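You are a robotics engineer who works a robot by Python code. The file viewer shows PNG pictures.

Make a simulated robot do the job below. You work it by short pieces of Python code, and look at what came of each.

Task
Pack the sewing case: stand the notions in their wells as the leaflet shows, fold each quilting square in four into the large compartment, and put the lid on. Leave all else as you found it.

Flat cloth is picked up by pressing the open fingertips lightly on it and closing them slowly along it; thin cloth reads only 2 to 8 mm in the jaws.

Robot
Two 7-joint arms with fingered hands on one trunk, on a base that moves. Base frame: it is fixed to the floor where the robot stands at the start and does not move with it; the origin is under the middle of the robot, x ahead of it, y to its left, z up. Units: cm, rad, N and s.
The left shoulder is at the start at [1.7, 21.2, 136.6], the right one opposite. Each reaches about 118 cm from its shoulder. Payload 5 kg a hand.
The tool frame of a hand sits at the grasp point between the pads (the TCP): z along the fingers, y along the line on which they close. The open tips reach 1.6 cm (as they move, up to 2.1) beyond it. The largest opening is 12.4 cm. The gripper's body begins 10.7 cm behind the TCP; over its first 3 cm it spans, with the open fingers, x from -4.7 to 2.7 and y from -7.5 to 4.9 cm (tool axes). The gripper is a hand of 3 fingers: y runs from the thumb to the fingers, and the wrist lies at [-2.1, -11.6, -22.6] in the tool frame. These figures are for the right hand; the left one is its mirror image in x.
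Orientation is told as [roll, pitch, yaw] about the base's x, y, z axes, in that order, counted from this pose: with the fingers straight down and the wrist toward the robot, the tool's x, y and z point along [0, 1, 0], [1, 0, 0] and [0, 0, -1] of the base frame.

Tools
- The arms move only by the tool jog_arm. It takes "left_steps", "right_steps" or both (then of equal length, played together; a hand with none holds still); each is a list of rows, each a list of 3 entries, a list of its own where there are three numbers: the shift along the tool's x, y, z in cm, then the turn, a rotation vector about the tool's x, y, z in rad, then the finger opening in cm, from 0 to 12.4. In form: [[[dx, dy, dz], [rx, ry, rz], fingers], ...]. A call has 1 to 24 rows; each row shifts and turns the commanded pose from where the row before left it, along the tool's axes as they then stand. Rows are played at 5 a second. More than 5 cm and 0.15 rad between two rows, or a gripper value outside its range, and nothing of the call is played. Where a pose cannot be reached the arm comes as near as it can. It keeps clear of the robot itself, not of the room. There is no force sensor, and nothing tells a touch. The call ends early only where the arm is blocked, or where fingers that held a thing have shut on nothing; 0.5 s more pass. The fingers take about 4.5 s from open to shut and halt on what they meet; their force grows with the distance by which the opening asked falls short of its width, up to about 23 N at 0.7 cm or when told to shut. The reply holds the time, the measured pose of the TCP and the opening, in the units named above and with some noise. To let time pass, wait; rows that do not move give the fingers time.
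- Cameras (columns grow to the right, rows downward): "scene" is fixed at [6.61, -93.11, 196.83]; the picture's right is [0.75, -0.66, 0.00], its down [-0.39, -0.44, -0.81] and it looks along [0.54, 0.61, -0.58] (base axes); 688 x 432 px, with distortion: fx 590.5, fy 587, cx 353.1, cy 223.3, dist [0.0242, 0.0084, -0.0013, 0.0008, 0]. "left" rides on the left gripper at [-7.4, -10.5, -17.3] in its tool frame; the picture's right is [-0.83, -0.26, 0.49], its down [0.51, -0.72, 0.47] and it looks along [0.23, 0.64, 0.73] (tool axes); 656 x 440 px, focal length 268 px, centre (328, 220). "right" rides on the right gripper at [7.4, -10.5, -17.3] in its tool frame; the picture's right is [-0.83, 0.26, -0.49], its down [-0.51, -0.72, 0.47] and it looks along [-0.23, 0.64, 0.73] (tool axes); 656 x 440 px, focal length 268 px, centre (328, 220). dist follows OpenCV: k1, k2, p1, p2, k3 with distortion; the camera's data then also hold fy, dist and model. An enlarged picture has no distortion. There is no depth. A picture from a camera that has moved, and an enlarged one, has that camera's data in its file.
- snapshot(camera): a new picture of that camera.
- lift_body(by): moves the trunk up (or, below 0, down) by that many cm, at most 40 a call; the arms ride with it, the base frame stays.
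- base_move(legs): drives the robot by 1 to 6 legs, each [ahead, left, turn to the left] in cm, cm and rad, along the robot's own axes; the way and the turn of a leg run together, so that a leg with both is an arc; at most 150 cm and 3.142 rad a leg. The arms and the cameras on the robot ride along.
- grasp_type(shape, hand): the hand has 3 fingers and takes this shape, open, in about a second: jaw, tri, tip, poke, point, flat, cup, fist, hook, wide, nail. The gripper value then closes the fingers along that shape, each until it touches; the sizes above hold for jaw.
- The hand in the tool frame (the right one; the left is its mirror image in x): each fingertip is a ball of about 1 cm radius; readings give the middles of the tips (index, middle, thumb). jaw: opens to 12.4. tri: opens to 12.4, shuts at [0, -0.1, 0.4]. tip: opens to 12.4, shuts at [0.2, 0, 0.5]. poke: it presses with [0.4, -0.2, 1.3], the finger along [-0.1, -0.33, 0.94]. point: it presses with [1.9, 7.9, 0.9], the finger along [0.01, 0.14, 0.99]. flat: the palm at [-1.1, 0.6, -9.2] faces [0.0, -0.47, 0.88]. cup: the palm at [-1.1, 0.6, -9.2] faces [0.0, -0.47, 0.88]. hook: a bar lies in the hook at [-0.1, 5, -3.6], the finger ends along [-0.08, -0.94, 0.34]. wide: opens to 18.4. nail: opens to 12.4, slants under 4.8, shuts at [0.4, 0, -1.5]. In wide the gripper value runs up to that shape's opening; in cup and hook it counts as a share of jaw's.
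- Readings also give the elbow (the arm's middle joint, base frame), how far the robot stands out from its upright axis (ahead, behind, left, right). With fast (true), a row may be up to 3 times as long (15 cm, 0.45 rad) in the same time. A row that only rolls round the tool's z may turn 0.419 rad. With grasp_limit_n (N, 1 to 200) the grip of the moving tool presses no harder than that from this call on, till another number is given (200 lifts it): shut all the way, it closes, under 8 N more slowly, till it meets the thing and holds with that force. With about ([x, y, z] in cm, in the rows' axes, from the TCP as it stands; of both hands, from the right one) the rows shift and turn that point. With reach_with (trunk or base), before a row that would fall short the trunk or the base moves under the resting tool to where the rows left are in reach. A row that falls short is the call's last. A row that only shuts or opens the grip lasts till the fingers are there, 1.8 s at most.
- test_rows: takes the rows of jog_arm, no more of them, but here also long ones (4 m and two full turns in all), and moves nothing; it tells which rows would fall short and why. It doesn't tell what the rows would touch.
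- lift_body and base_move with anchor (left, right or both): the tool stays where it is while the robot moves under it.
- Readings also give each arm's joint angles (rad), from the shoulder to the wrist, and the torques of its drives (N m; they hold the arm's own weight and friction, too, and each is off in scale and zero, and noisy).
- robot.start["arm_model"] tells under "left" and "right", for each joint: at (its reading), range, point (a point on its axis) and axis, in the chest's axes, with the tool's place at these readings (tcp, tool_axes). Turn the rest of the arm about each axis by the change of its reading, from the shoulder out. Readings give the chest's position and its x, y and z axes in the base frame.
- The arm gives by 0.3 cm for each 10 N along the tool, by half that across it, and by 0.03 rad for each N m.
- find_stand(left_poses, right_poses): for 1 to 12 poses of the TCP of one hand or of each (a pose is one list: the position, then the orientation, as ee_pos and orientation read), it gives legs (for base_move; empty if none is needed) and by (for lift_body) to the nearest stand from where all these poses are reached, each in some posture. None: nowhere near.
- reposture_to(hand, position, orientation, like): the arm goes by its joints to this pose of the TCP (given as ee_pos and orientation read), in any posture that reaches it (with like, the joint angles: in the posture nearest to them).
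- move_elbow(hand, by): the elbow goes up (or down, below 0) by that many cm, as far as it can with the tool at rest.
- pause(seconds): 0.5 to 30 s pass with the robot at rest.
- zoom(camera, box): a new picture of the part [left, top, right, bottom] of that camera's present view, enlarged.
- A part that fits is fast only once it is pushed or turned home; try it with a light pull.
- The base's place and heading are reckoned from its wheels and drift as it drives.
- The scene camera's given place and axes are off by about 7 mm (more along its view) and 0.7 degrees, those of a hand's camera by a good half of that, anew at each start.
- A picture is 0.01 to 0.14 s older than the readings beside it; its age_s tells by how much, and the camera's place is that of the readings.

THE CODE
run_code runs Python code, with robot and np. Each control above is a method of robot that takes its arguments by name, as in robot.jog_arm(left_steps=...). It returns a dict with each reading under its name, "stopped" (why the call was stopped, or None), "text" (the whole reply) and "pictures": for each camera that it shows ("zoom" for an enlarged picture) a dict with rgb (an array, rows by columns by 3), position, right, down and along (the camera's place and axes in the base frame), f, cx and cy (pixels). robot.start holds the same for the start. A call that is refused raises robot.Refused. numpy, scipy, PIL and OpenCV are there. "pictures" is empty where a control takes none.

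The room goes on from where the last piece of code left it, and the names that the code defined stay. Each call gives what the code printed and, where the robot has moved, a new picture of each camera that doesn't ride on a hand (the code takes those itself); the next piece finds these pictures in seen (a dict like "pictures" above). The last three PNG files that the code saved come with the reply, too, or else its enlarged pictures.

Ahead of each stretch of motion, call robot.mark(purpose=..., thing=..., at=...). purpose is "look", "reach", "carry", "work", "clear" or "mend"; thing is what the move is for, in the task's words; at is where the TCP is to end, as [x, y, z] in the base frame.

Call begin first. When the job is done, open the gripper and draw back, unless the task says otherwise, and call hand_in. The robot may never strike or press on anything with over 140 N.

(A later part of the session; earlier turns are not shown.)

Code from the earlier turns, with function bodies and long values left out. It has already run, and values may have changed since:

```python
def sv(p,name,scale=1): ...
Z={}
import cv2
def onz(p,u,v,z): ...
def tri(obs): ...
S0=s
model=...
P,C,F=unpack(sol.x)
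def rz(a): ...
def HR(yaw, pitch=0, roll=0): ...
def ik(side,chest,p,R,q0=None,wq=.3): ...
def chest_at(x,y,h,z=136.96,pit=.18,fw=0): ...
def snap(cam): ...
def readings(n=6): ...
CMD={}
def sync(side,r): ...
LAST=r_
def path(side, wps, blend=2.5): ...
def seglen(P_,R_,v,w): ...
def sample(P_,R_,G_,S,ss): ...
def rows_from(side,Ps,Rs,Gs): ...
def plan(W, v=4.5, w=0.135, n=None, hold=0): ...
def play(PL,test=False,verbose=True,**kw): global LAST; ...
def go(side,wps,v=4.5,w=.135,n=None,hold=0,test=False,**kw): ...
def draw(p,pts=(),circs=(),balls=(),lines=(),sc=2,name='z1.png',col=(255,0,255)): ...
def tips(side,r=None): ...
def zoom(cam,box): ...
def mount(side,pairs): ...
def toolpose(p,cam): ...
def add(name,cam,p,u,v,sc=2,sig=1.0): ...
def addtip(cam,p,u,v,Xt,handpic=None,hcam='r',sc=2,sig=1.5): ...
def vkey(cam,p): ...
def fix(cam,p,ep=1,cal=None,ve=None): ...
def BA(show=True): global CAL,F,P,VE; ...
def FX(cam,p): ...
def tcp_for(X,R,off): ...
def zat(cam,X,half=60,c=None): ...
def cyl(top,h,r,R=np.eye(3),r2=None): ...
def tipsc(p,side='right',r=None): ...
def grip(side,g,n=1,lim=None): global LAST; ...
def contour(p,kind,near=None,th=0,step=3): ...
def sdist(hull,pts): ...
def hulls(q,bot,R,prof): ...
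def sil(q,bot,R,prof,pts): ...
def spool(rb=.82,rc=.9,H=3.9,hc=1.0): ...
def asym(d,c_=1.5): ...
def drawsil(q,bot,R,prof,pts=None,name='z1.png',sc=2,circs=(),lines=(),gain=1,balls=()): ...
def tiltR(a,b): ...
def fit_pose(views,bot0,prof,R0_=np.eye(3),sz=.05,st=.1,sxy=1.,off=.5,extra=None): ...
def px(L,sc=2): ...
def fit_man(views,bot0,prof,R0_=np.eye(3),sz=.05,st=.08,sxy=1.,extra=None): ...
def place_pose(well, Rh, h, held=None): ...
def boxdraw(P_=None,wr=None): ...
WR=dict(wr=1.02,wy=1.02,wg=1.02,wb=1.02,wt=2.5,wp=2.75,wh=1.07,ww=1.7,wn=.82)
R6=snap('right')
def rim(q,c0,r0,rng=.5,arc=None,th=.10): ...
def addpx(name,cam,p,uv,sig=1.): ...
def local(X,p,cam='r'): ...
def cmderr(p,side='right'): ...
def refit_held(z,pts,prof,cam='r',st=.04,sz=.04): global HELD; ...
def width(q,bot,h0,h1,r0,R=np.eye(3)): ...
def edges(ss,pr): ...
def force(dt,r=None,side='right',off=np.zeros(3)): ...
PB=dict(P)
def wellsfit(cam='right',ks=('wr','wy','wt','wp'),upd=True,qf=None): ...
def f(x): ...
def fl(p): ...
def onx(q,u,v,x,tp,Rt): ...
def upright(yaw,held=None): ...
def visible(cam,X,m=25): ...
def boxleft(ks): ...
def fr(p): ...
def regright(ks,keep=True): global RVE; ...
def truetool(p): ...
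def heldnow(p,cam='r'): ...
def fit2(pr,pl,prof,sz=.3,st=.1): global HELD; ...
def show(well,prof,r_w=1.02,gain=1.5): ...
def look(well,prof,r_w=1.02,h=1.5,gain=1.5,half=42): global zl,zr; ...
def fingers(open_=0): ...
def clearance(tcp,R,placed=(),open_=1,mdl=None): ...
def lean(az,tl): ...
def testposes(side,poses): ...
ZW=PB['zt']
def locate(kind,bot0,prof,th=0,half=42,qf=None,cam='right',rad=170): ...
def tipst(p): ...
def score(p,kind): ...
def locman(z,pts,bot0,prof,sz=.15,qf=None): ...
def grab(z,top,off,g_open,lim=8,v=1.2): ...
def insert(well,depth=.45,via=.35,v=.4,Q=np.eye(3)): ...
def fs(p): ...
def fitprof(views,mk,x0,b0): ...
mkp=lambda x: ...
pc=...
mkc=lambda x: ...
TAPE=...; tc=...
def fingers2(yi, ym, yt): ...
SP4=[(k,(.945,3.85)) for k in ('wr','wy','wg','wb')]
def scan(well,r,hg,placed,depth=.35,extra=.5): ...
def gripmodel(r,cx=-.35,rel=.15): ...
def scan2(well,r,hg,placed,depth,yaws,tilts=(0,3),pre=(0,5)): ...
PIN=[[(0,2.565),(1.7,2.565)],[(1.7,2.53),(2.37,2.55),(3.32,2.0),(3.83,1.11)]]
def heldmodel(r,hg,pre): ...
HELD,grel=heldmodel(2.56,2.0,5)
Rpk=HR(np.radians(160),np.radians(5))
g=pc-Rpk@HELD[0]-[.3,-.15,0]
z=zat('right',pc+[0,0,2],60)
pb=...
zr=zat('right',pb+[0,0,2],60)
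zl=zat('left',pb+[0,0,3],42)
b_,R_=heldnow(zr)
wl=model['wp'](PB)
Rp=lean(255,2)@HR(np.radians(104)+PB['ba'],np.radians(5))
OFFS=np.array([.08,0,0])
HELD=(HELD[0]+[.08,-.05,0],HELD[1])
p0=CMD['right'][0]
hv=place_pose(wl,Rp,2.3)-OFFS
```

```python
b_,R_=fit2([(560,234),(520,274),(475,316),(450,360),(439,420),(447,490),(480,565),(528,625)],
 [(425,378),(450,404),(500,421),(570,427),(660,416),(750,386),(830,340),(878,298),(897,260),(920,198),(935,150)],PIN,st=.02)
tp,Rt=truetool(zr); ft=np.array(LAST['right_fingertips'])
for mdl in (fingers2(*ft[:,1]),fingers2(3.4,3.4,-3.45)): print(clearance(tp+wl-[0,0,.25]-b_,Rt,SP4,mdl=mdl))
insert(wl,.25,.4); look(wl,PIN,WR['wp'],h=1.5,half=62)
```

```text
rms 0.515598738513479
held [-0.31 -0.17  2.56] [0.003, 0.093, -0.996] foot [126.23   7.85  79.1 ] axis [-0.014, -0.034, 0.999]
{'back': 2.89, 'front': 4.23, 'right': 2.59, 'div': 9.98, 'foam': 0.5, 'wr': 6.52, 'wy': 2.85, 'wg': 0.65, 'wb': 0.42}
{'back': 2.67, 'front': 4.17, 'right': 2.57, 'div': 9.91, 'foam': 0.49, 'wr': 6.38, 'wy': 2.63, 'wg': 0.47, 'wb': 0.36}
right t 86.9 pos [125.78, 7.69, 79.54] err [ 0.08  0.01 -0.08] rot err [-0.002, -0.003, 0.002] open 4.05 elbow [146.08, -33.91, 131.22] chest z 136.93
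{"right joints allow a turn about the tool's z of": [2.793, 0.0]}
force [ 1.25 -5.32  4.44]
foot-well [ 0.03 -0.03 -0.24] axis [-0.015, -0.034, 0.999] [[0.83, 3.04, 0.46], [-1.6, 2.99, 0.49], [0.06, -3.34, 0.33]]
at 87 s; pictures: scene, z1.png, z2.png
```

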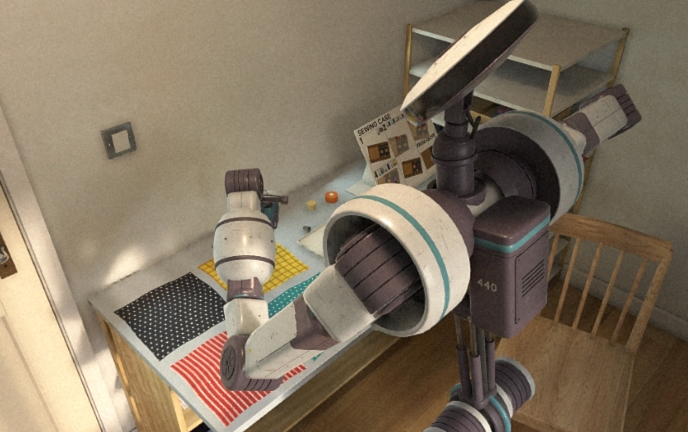

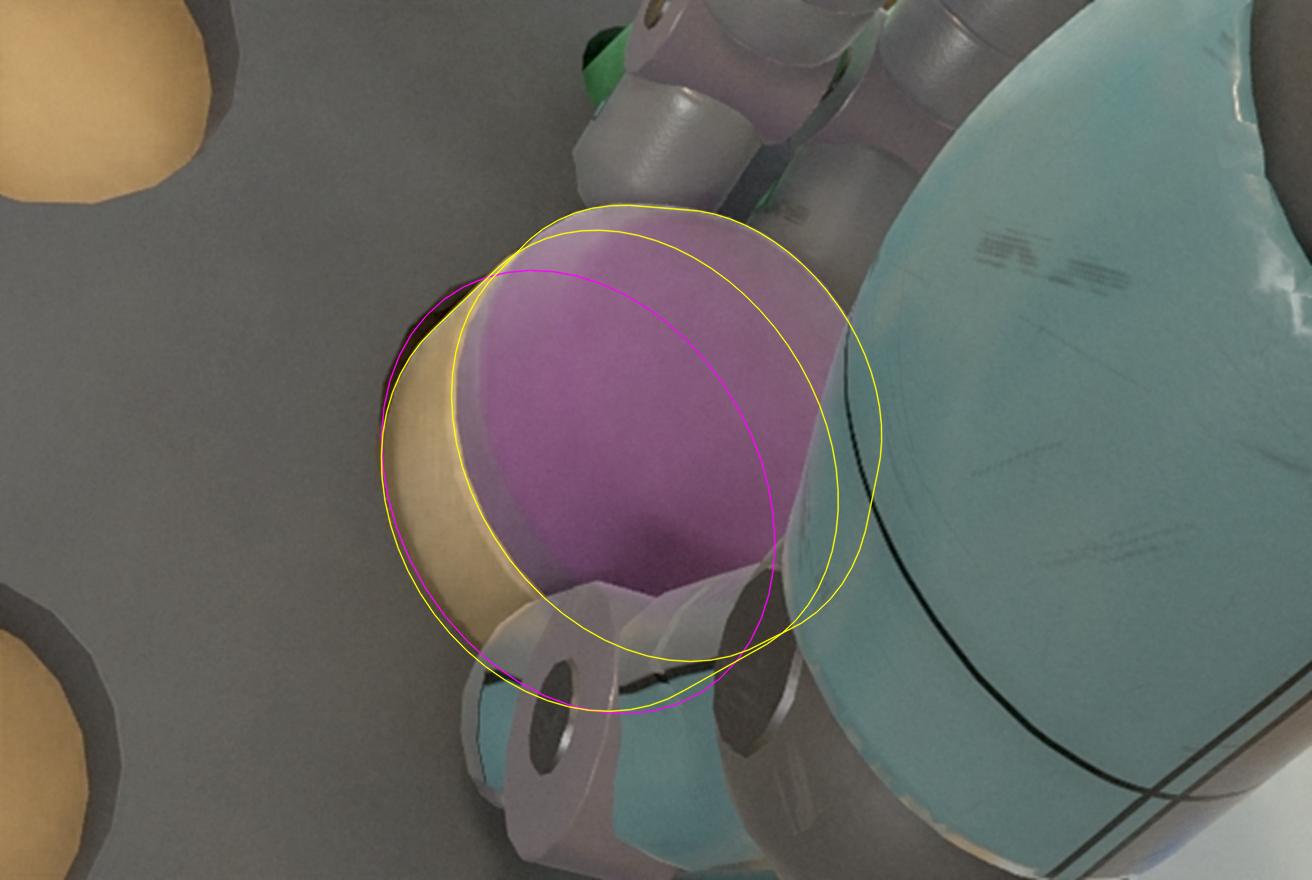

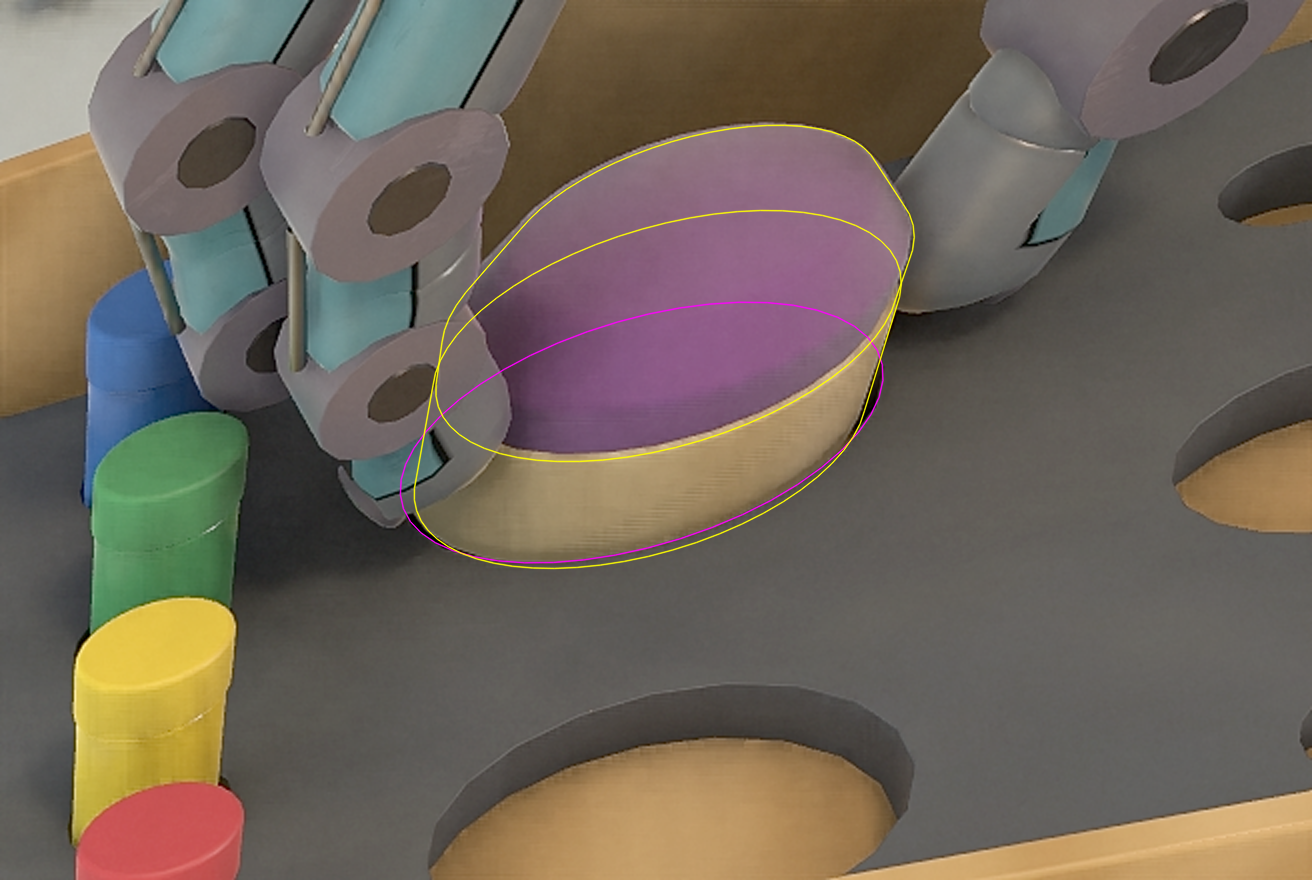

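```python
robot.mark(purpose='clear',thing='pincushion',at=list(CMD['right'][0]+[0,0,5]))
grip('right',5.2)
print('leaflet top-left',tri([(fix('r',R6),*px([(980,137)])[0]),(fix('s',S0),354.5,129.8)]))
HELD,grel=heldmodel(2.39,1.7,3); print(HELD[0],grel)
Rpk=HR(np.radians(63)+PB['ba'],np.radians(3)); g=tc-[.05,-.05,.08]-Rpk@HELD[0]
p0=CMD['right'][0]
wp=[(p0+[0,-.1,3],None,5.2),(p0+[-1.5,4,7.5],None,5.8),(g+[0,-6,7],Rpk,6.6),(g+[0,0,3.3],Rpk,6.6)]
testposes('right',[(w_[0],w_[1] if w_[1] is not None else CMD['right'][1]) for w_ in wp]+[(g,Rpk)])
robot.mark(purpose='reach',thing='tape measure',at=list(g))
go('right',wp,v=[1.5,4,4.5,2.5],hold=1)
RVE=np.zeros(6); tb=tc-[.05,-.05,.08]
z=zat('right',tb+[0,0,1.5],60); drawsil(fr(z),tb,np.eye(3),TAPE,gain=1.4,name='z1.png',balls=[(x,1) for x in tipst(z)])
zl=zat('left',wl+[-3,0,1],50); drawsil(fl(zl),wl-[0,0,.77],np.eye(3),PIN,name='z2.png',gain=1.4)
```

```text
right t 88.1 open 5.08 [[0.86, 3.62, 0.56], [-1.56, 3.52, 0.49], [-0.08, -3.78, 0.42]] [125.78, 7.7, 79.57] None
leaflet top-left (array([129.32,  44.11, 102.4 ]), [0.15, 0.15])
[-0.35  0.04  2.15] 4.820619449140823
every row is in reach
right fingertips at the last pose, as now bent (base frame): [[121.0, 50.6, 77.4], [123.4, 49.7, 77.4], [119.3, 43.3, 77.1]]
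right t 91.5 pos [120.56, 46.82, 81.03] err [ 0.16 -0.07 -0.03] rot err [-0.002, 0.001, -0.001] open 6.53 elbow [123.98, -8.91, 111.1] chest z 136.97
{"right joints allow a turn about the tool's z of": [1.222, -1.047]}
at 92 s; pictures: scene, z1.png, z2.png
```

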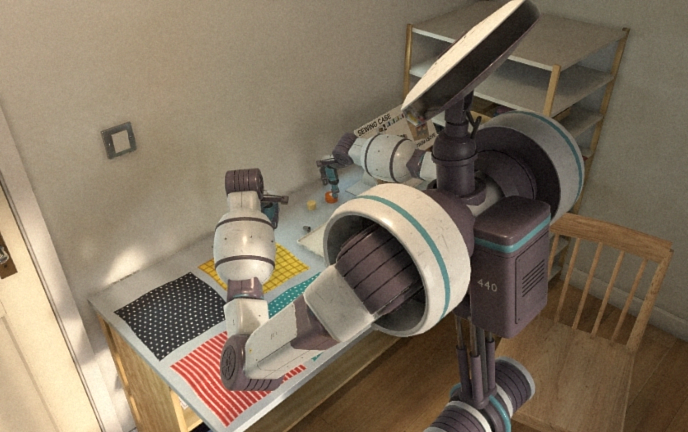

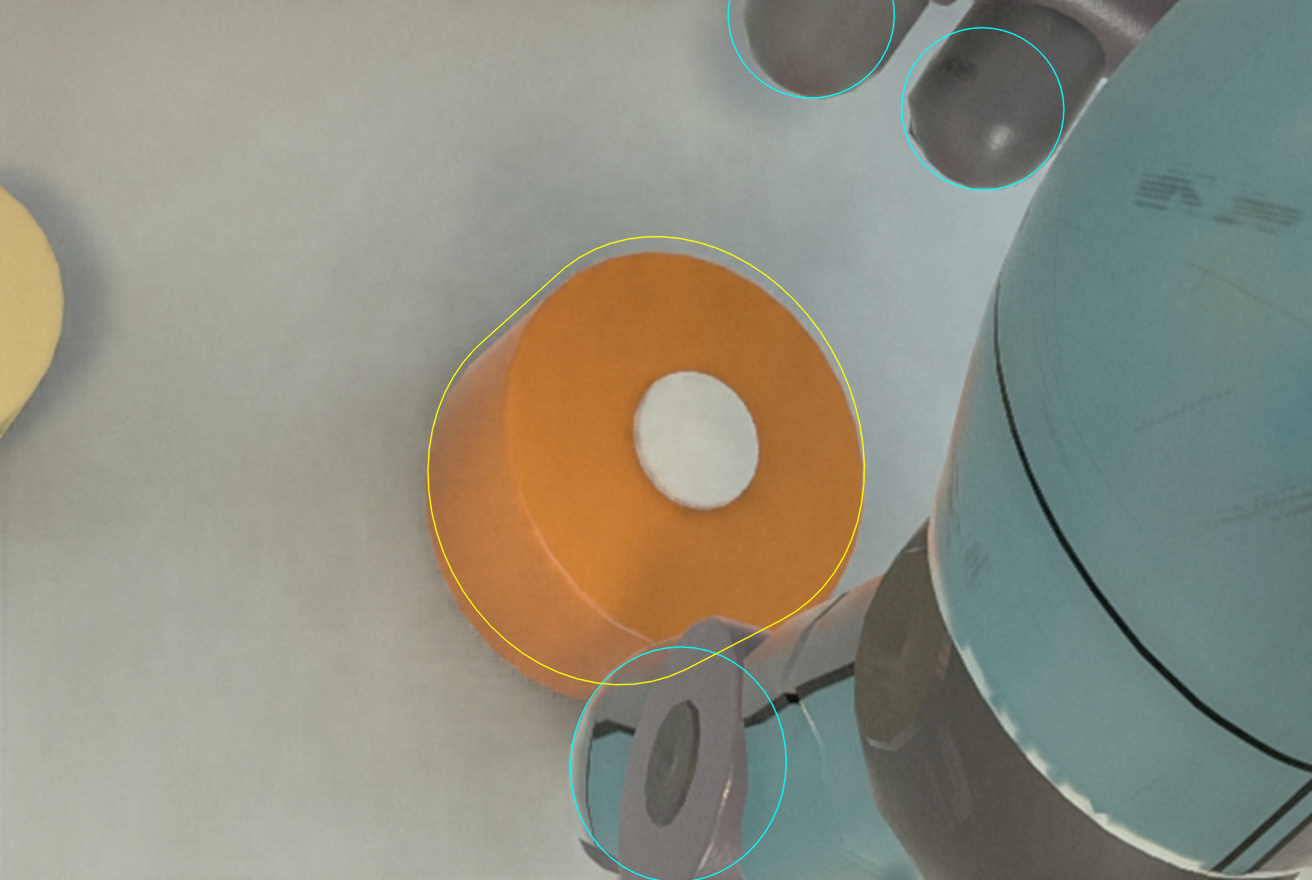

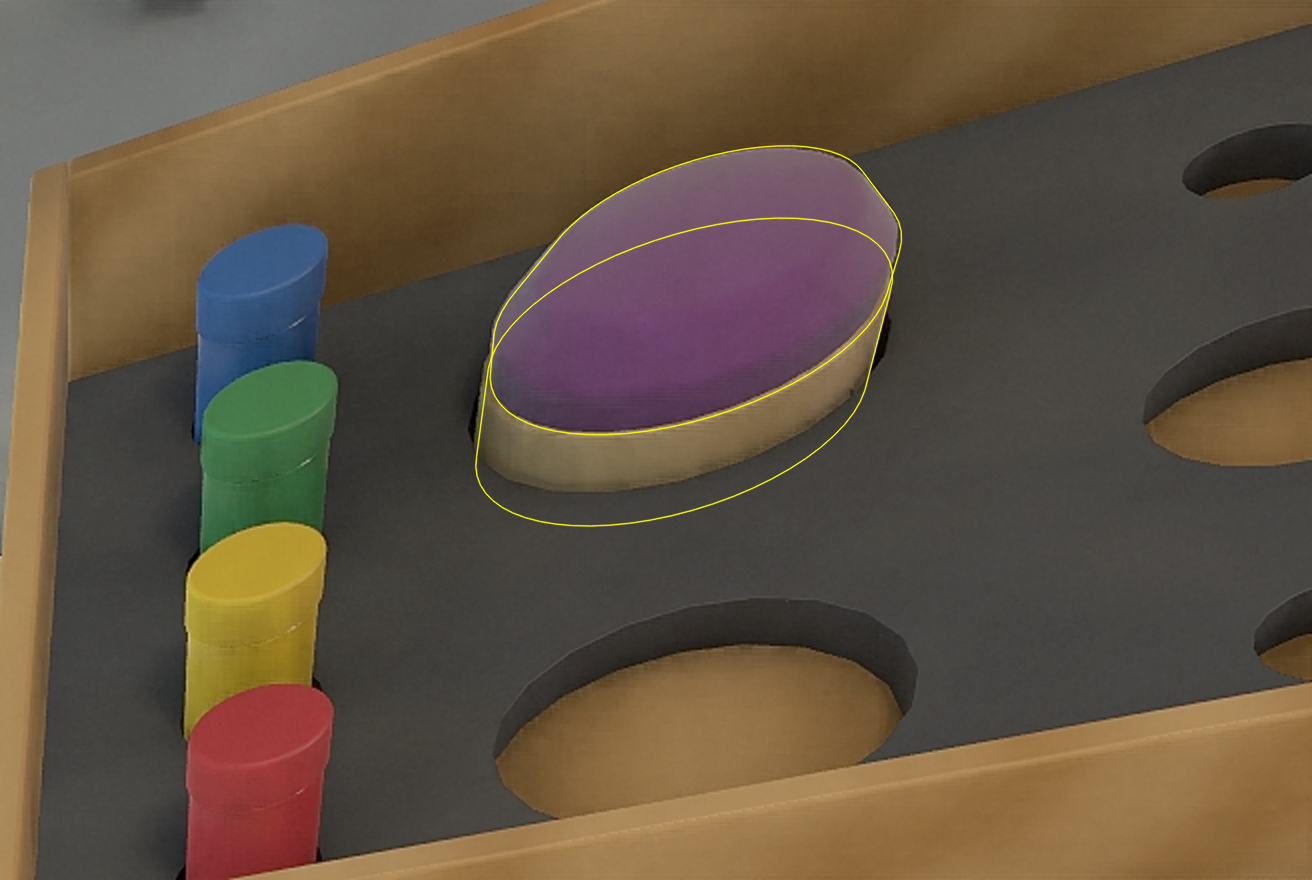

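```python
tb=locman(z,[(540,303),(500,341),(465,376),(438,425),(426,490),(440,565),(480,635),(535,680),(580,697),(580,269),(620,255),(665,252),(730,270),(800,325),(845,395),(863,470),(856,545),(840,585)],tb,TAPE,sz=.1)
Z['th_r2']=snap('right')
grab(z,tb,HELD[0],6.3)
wl=model['wt'](PB); Rp=lean(240,2)@Rpk; OFFS=np.array([.05,0,0])
robot.mark(purpose='carry',thing='tape measure',at=list(place_pose(wl,Rp,-.2)))
p0=CMD['right'][0]; hv=place_pose(wl,Rp,2.5)-OFFS
if LAST['right_opening']>3:
    go('right',[(p0+[0,-.3,3],None,0),(p0+[-.5,-7,7.5],None,0),(hv+[.2,2.5,3.8],Rp,0),(hv+[0,0,1.8],Rp,0),(hv,Rp,0)],v=[2.5,4.5,4.5,3,1.8],hold=1)
    T0=np.array(LAST['right_joint torques'])
    RVE=np.zeros(6); regright(['wt','wh','ww','wn'])
    look(wl,TAPE,WR['wt'],h=2.5,half=62)
    drawsil(fr(snap('right')),None,None,None,circs=boxdraw(PB)[1],lines=boxdraw(PB)[0],name='z3.png',gain=1.3)
```

```text
rms 0.3729299272411473
found [120.77  46.7   75.61] shift [-0.02 -0.21 -0.01]
move [-0.18 -0.1  -3.29]
right t 92.8 pos [120.47, 46.77, 77.68] err [ 0.24 -0.02 -0.09] rot err [-0.003, -0.001, -0.003] open 6.28 elbow [122.59, -8.72, 110.02] chest z 136.97
{"right joints allow a turn about the tool's z of": [1.047, -1.047]}
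right t 94.5 open 3.67 [[0.84, 2.69, 0.64], [-1.59, 2.74, 0.48], [-0.05, -3.29, 0.43]] [120.44, 46.79, 77.71] None
right t 97.6 pos [117.32, 6.87, 81.7] err [ 0.1  -0.02 -0.06] rot err [-0.003, -0.004, -0.005] open 3.83 elbow [143.9, -33.6, 121.8] chest z 137.04
{"right joints allow a turn about the tool's z of": [1.745, -0.873]}
wt 2.574 10 [0.08 0.02 0.  ]
wh 1.062 70 [-0.01 -0.    0.  ]
ww 1.708 59 [0.02 0.01 0.  ]
wn 0.811 65 [-0.01  0.    0.  ]
RVE [ 0.03  0.1  -0.27] [ 0.27 -0.35 -0.23] tcp offset [ 0.16  0.13 -0.16]
foot-well [0.17 0.02 2.3 ] axis [-0.024, -0.032, 0.999] [[0.84, 2.68, 0.45], [-1.47, 2.74, 0.51], [-0.05, -3.29, 0.43]]
at 98 s; pictures: scene, z1.png, z2.png, z3.png
```

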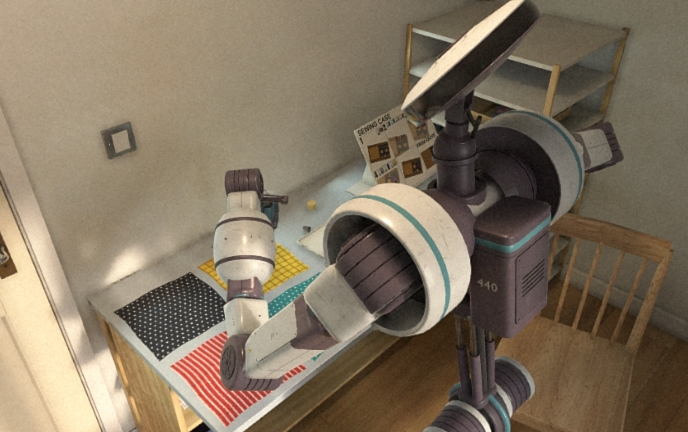

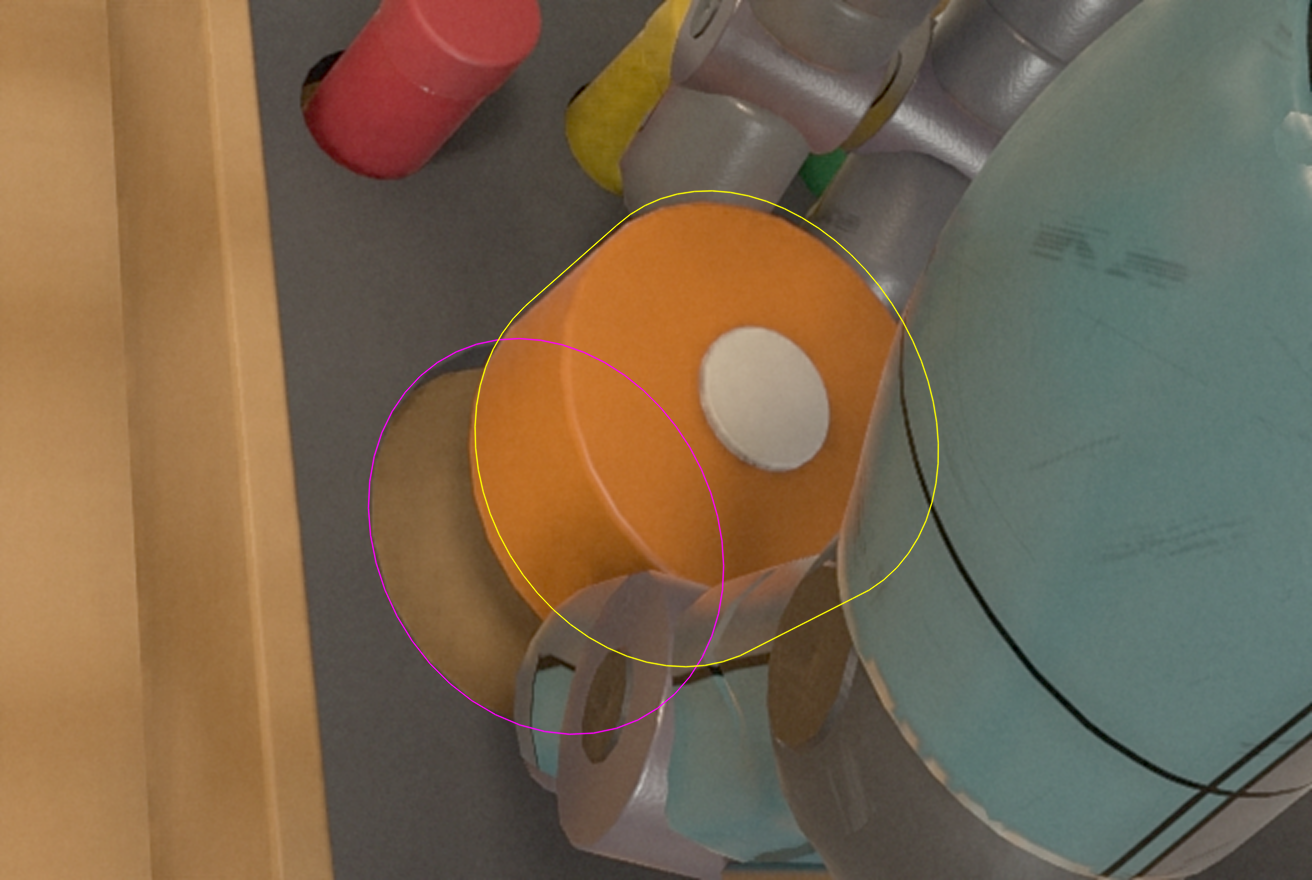

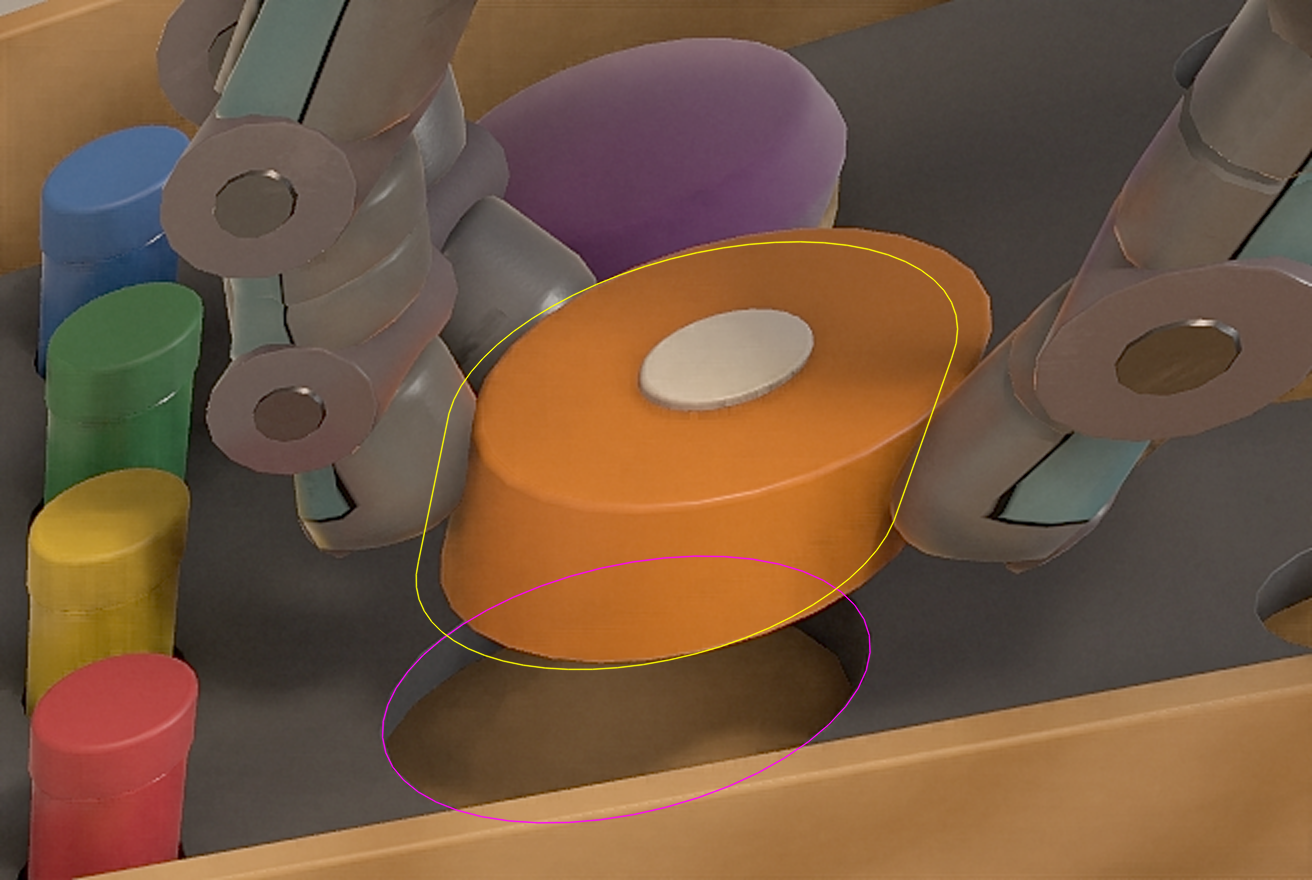

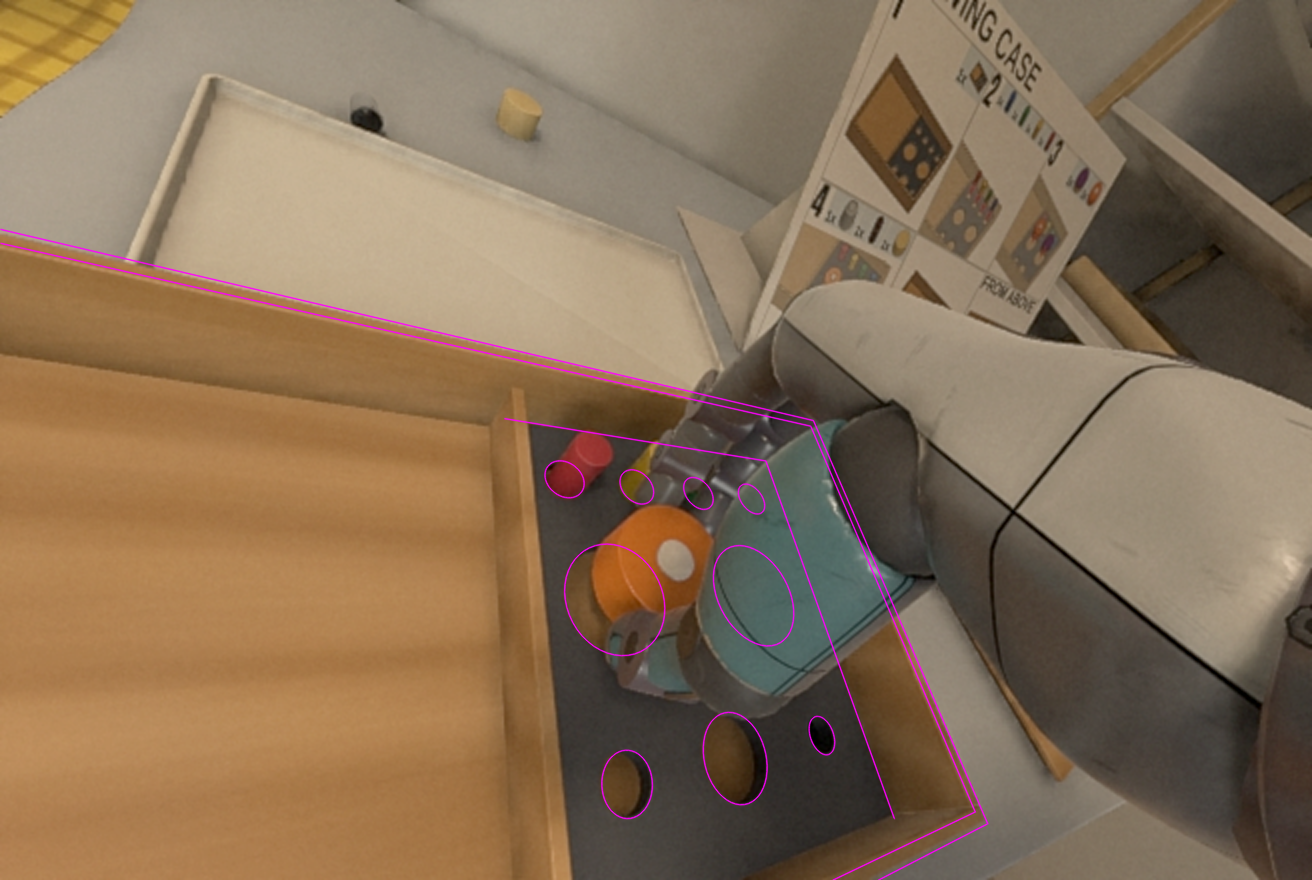

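```python
b_,R_=fit2([(620,228),(570,276),(520,320),(490,360),(472,420),(473,490),(500,562),(540,615),(660,207),(710,201),(770,214),(830,252),(880,303)],
 [(448,520),(441,575),(455,612),(510,648),(590,662),(690,654),(780,626),(850,591),(895,552),(985,350),(991,310),(972,268),(920,238),(840,228),(740,237),(640,266),(550,312),(490,375)],TAPE,st=.03)
tp,Rt=truetool(zr); ft=np.array(LAST['right_fingertips']); PL=SP4+[('wp',(2.57,3.3))]
for mdl in (fingers2(*ft[:,1]),fingers2(3.35,3.35,-3.45)): print(clearance(tp+wl-[0,0,.2]-b_,Rt,PL,mdl=mdl))
insert(wl,.2,.4); look(wl,TAPE,WR['wt'],h=1.5,half=62)
```

```text
rms 0.5458998201409817
held [-0.31 -0.26  1.92] [0.011, 0.063, -0.998] foot [117.73   6.8   79.62] axis [-0.031, -0.019, 0.999]
{'back': 3.65, 'front': 5.14, 'right': 8.29, 'div': 1.19, 'foam': 0.03, 'wr': 1.13, 'wy': 0.57, 'wg': 1.83, 'wb': 5.4, 'wp': 2.53}
{'back': 3.21, 'front': 5.06, 'right': 8.15, 'div': 1.12, 'foam': 0.02, 'wr': 1.07, 'wy': 0.09, 'wg': 1.53, 'wb': 5.18, 'wp': 2.57}
right t 99.2 pos [117.34, 7.15, 79.16] err [0.13 0.   0.1 ] rot err [-0.005, -0.004, -0.005] open 3.85 elbow [143.2, -33.69, 119.79] chest z 137.04
{"right joints allow a turn about the tool's z of": [1.745, -0.873]}
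force [0.32 0.13 2.15]
foot-well [ 0.03 -0.02 -0.03] axis [-0.031, -0.018, 0.999] [[0.84, 2.68, 0.45], [-1.47, 2.74, 0.51], [-0.09, -3.31, 0.24]]
at 99 s; pictures: scene, z1.png, z2.png
```

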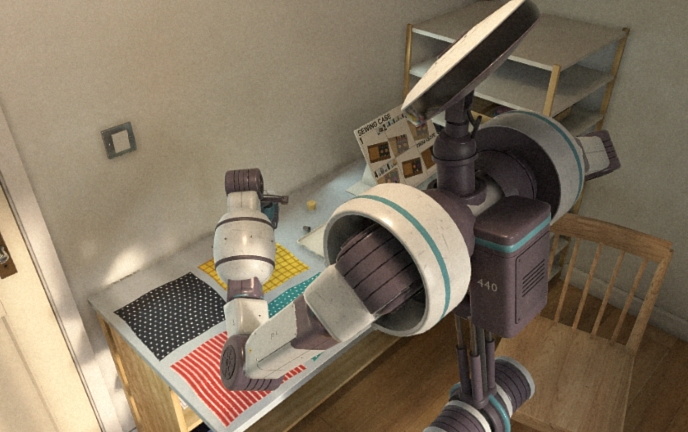

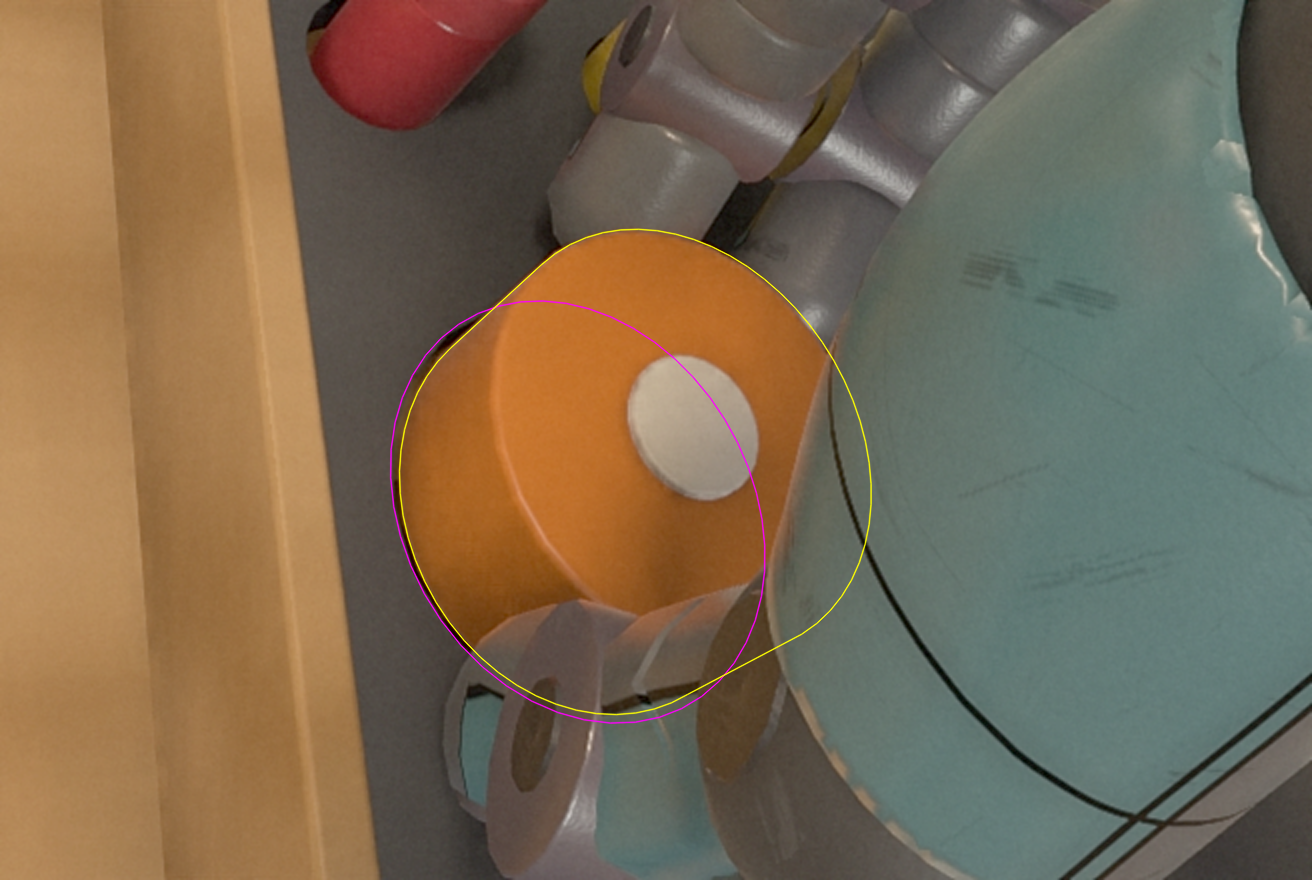

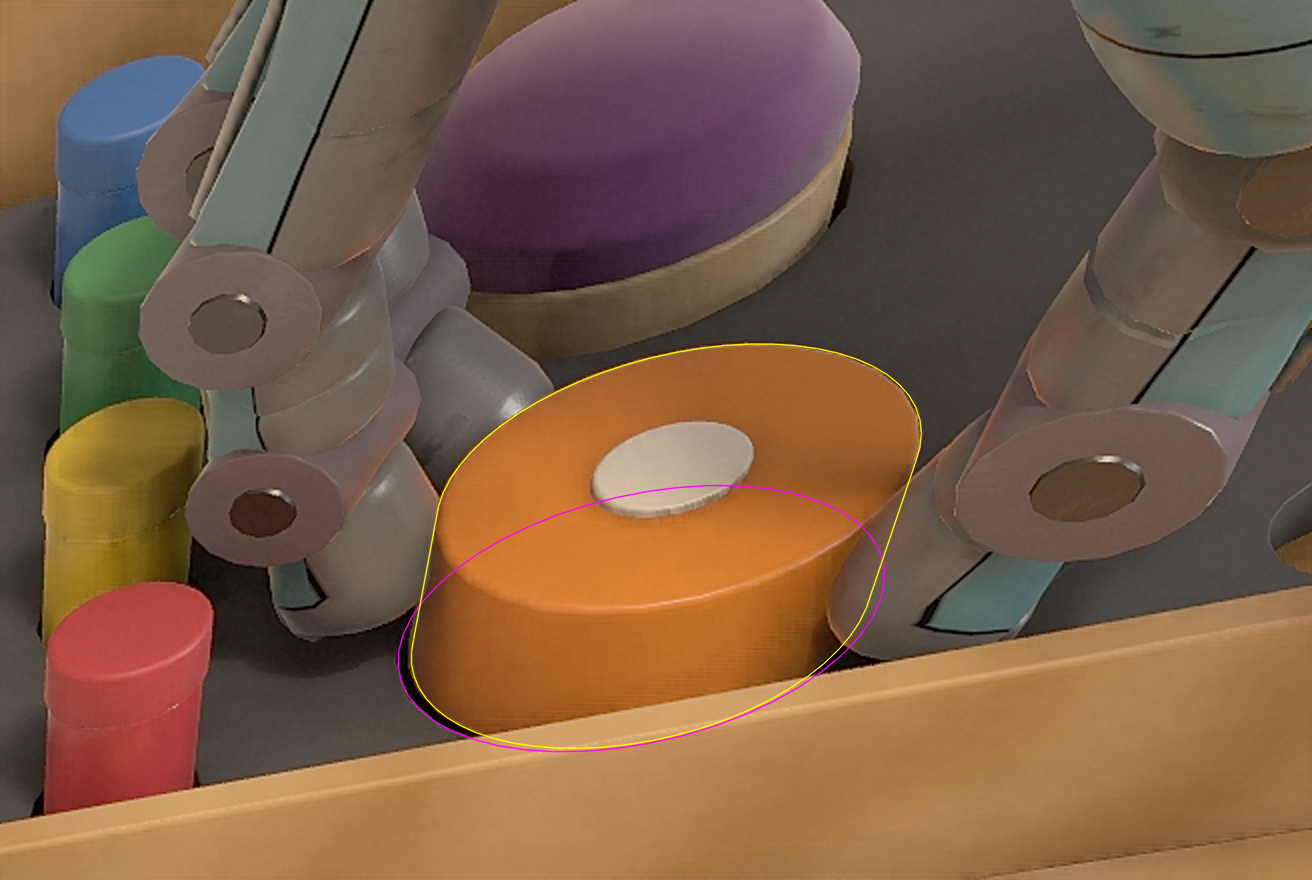

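```python
robot.mark(purpose='clear',thing='tape measure',at=list(CMD['right'][0]+[0,0,5]))
grip('right',4.9)
HELD=(HELD[0]+[0,0,.74],HELD[1]); look(wl,TAPE,WR['wt'],h=1.5,half=62)
```

```text
right t 100.7 open 4.8 [[0.92, 3.23, 0.52], [-1.59, 3.31, 0.45], [0.06, -3.73, 0.33]] [117.34, 7.2, 79.22] None
foot-well [ 0.06  0.11 -0.72] axis [-0.029, -0.016, 0.999] [[0.92, 3.23, 0.52], [-1.59, 3.31, 0.45], [0.06, -3.73, 0.33]]
at 101 s; pictures: scene, z1.png, z2.png
```

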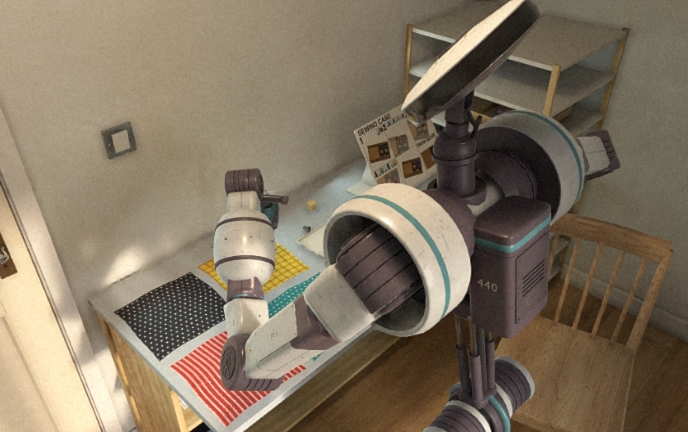

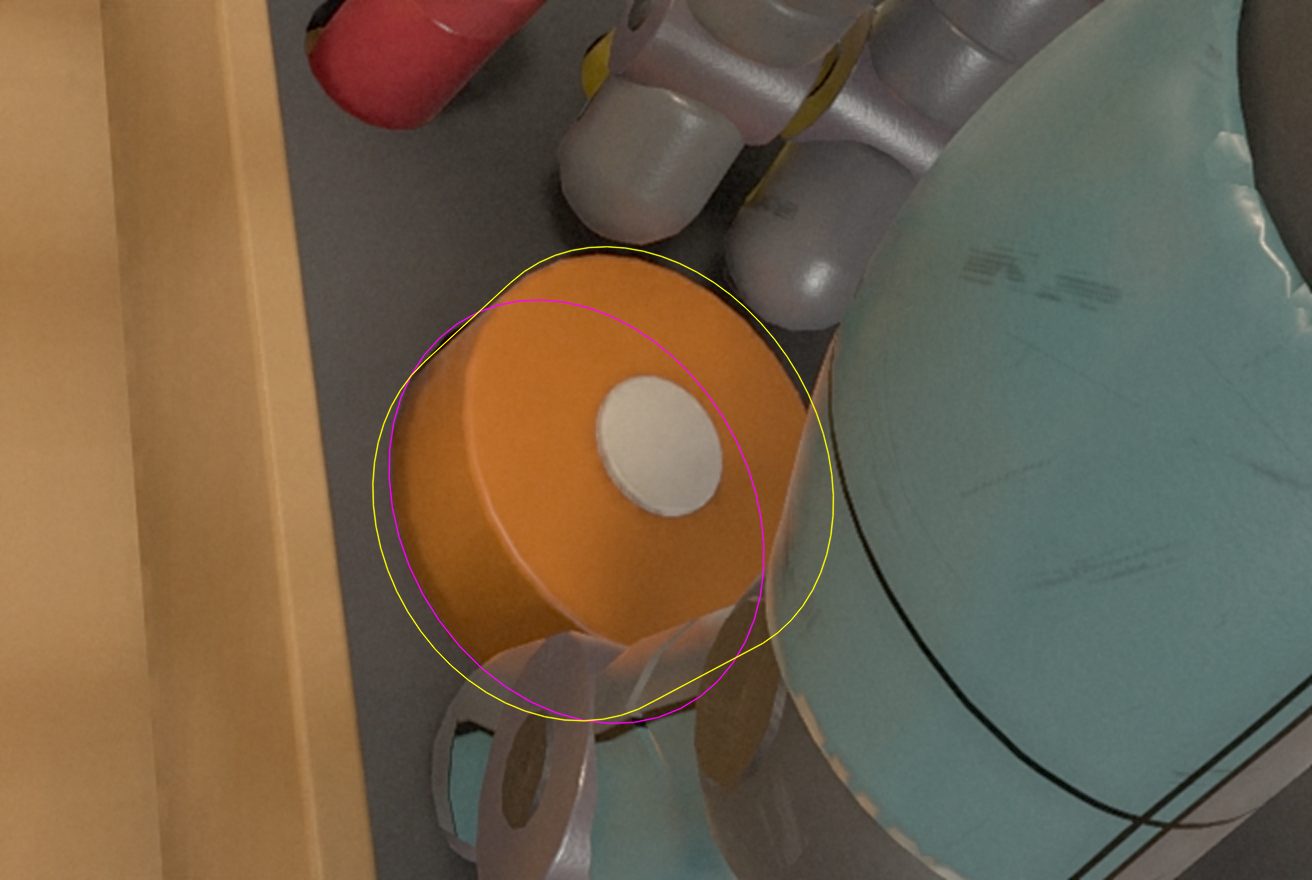

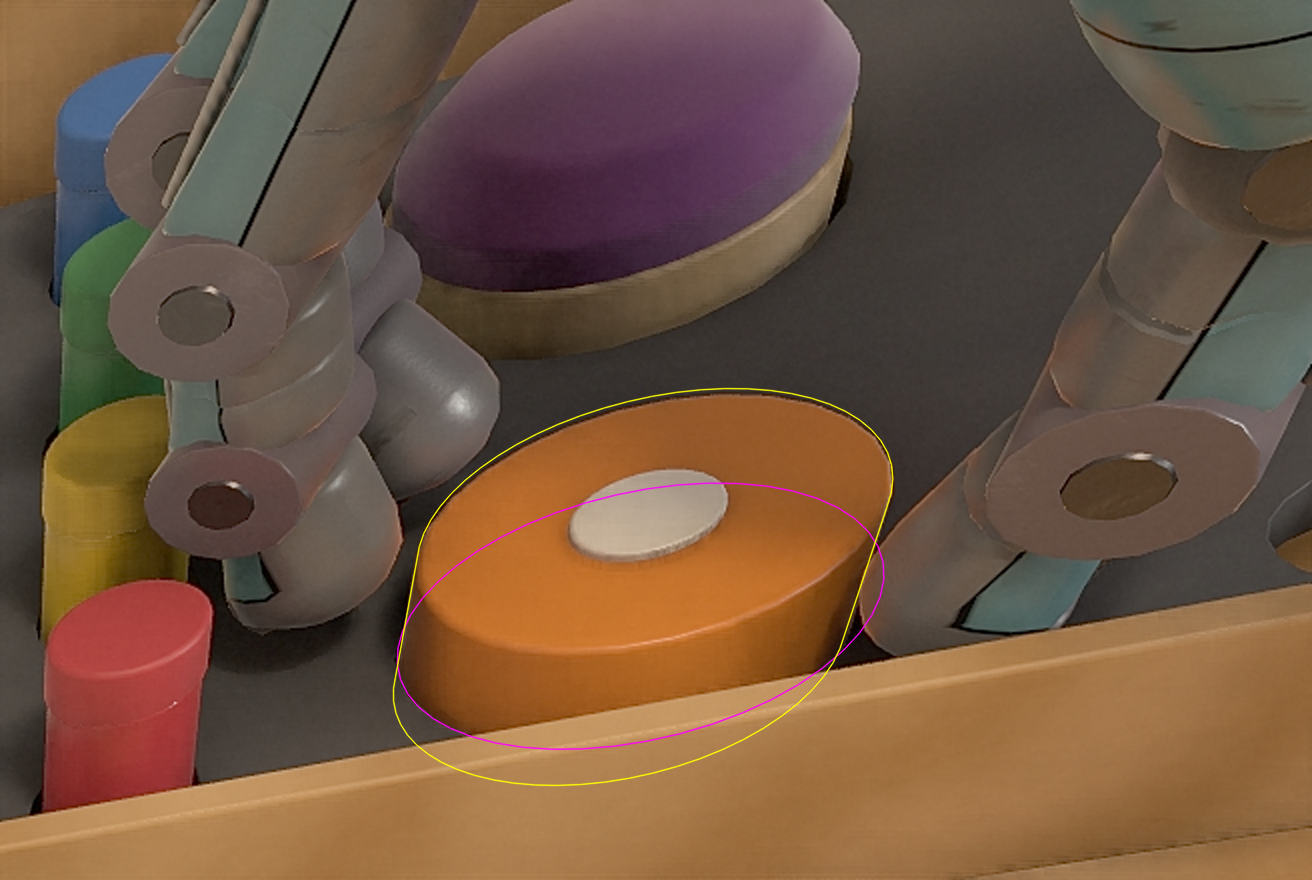

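```python
Z['thl']=zat('left',F['thim_o']+[0,1,0],37); Z['ths']=zat('scene',F['thim_o']+[0,1,0],36)
im=lambda p,sc=3:cv2.resize(np.asarray(p['rgb']).astype('uint8'),None,fx=sc,fy=sc,interpolation=cv2.INTER_CUBIC)
sv(Z['thl'],'z1.png',2); sv(Z['ths'],'z2.png',2)
Z['lf4']=zoom('right',[380,60,470,150]); sv(Z['lf4'],'z3.png',2)
```

```text
at 101 s; pictures: z1.png, z2.png, z3.png
```

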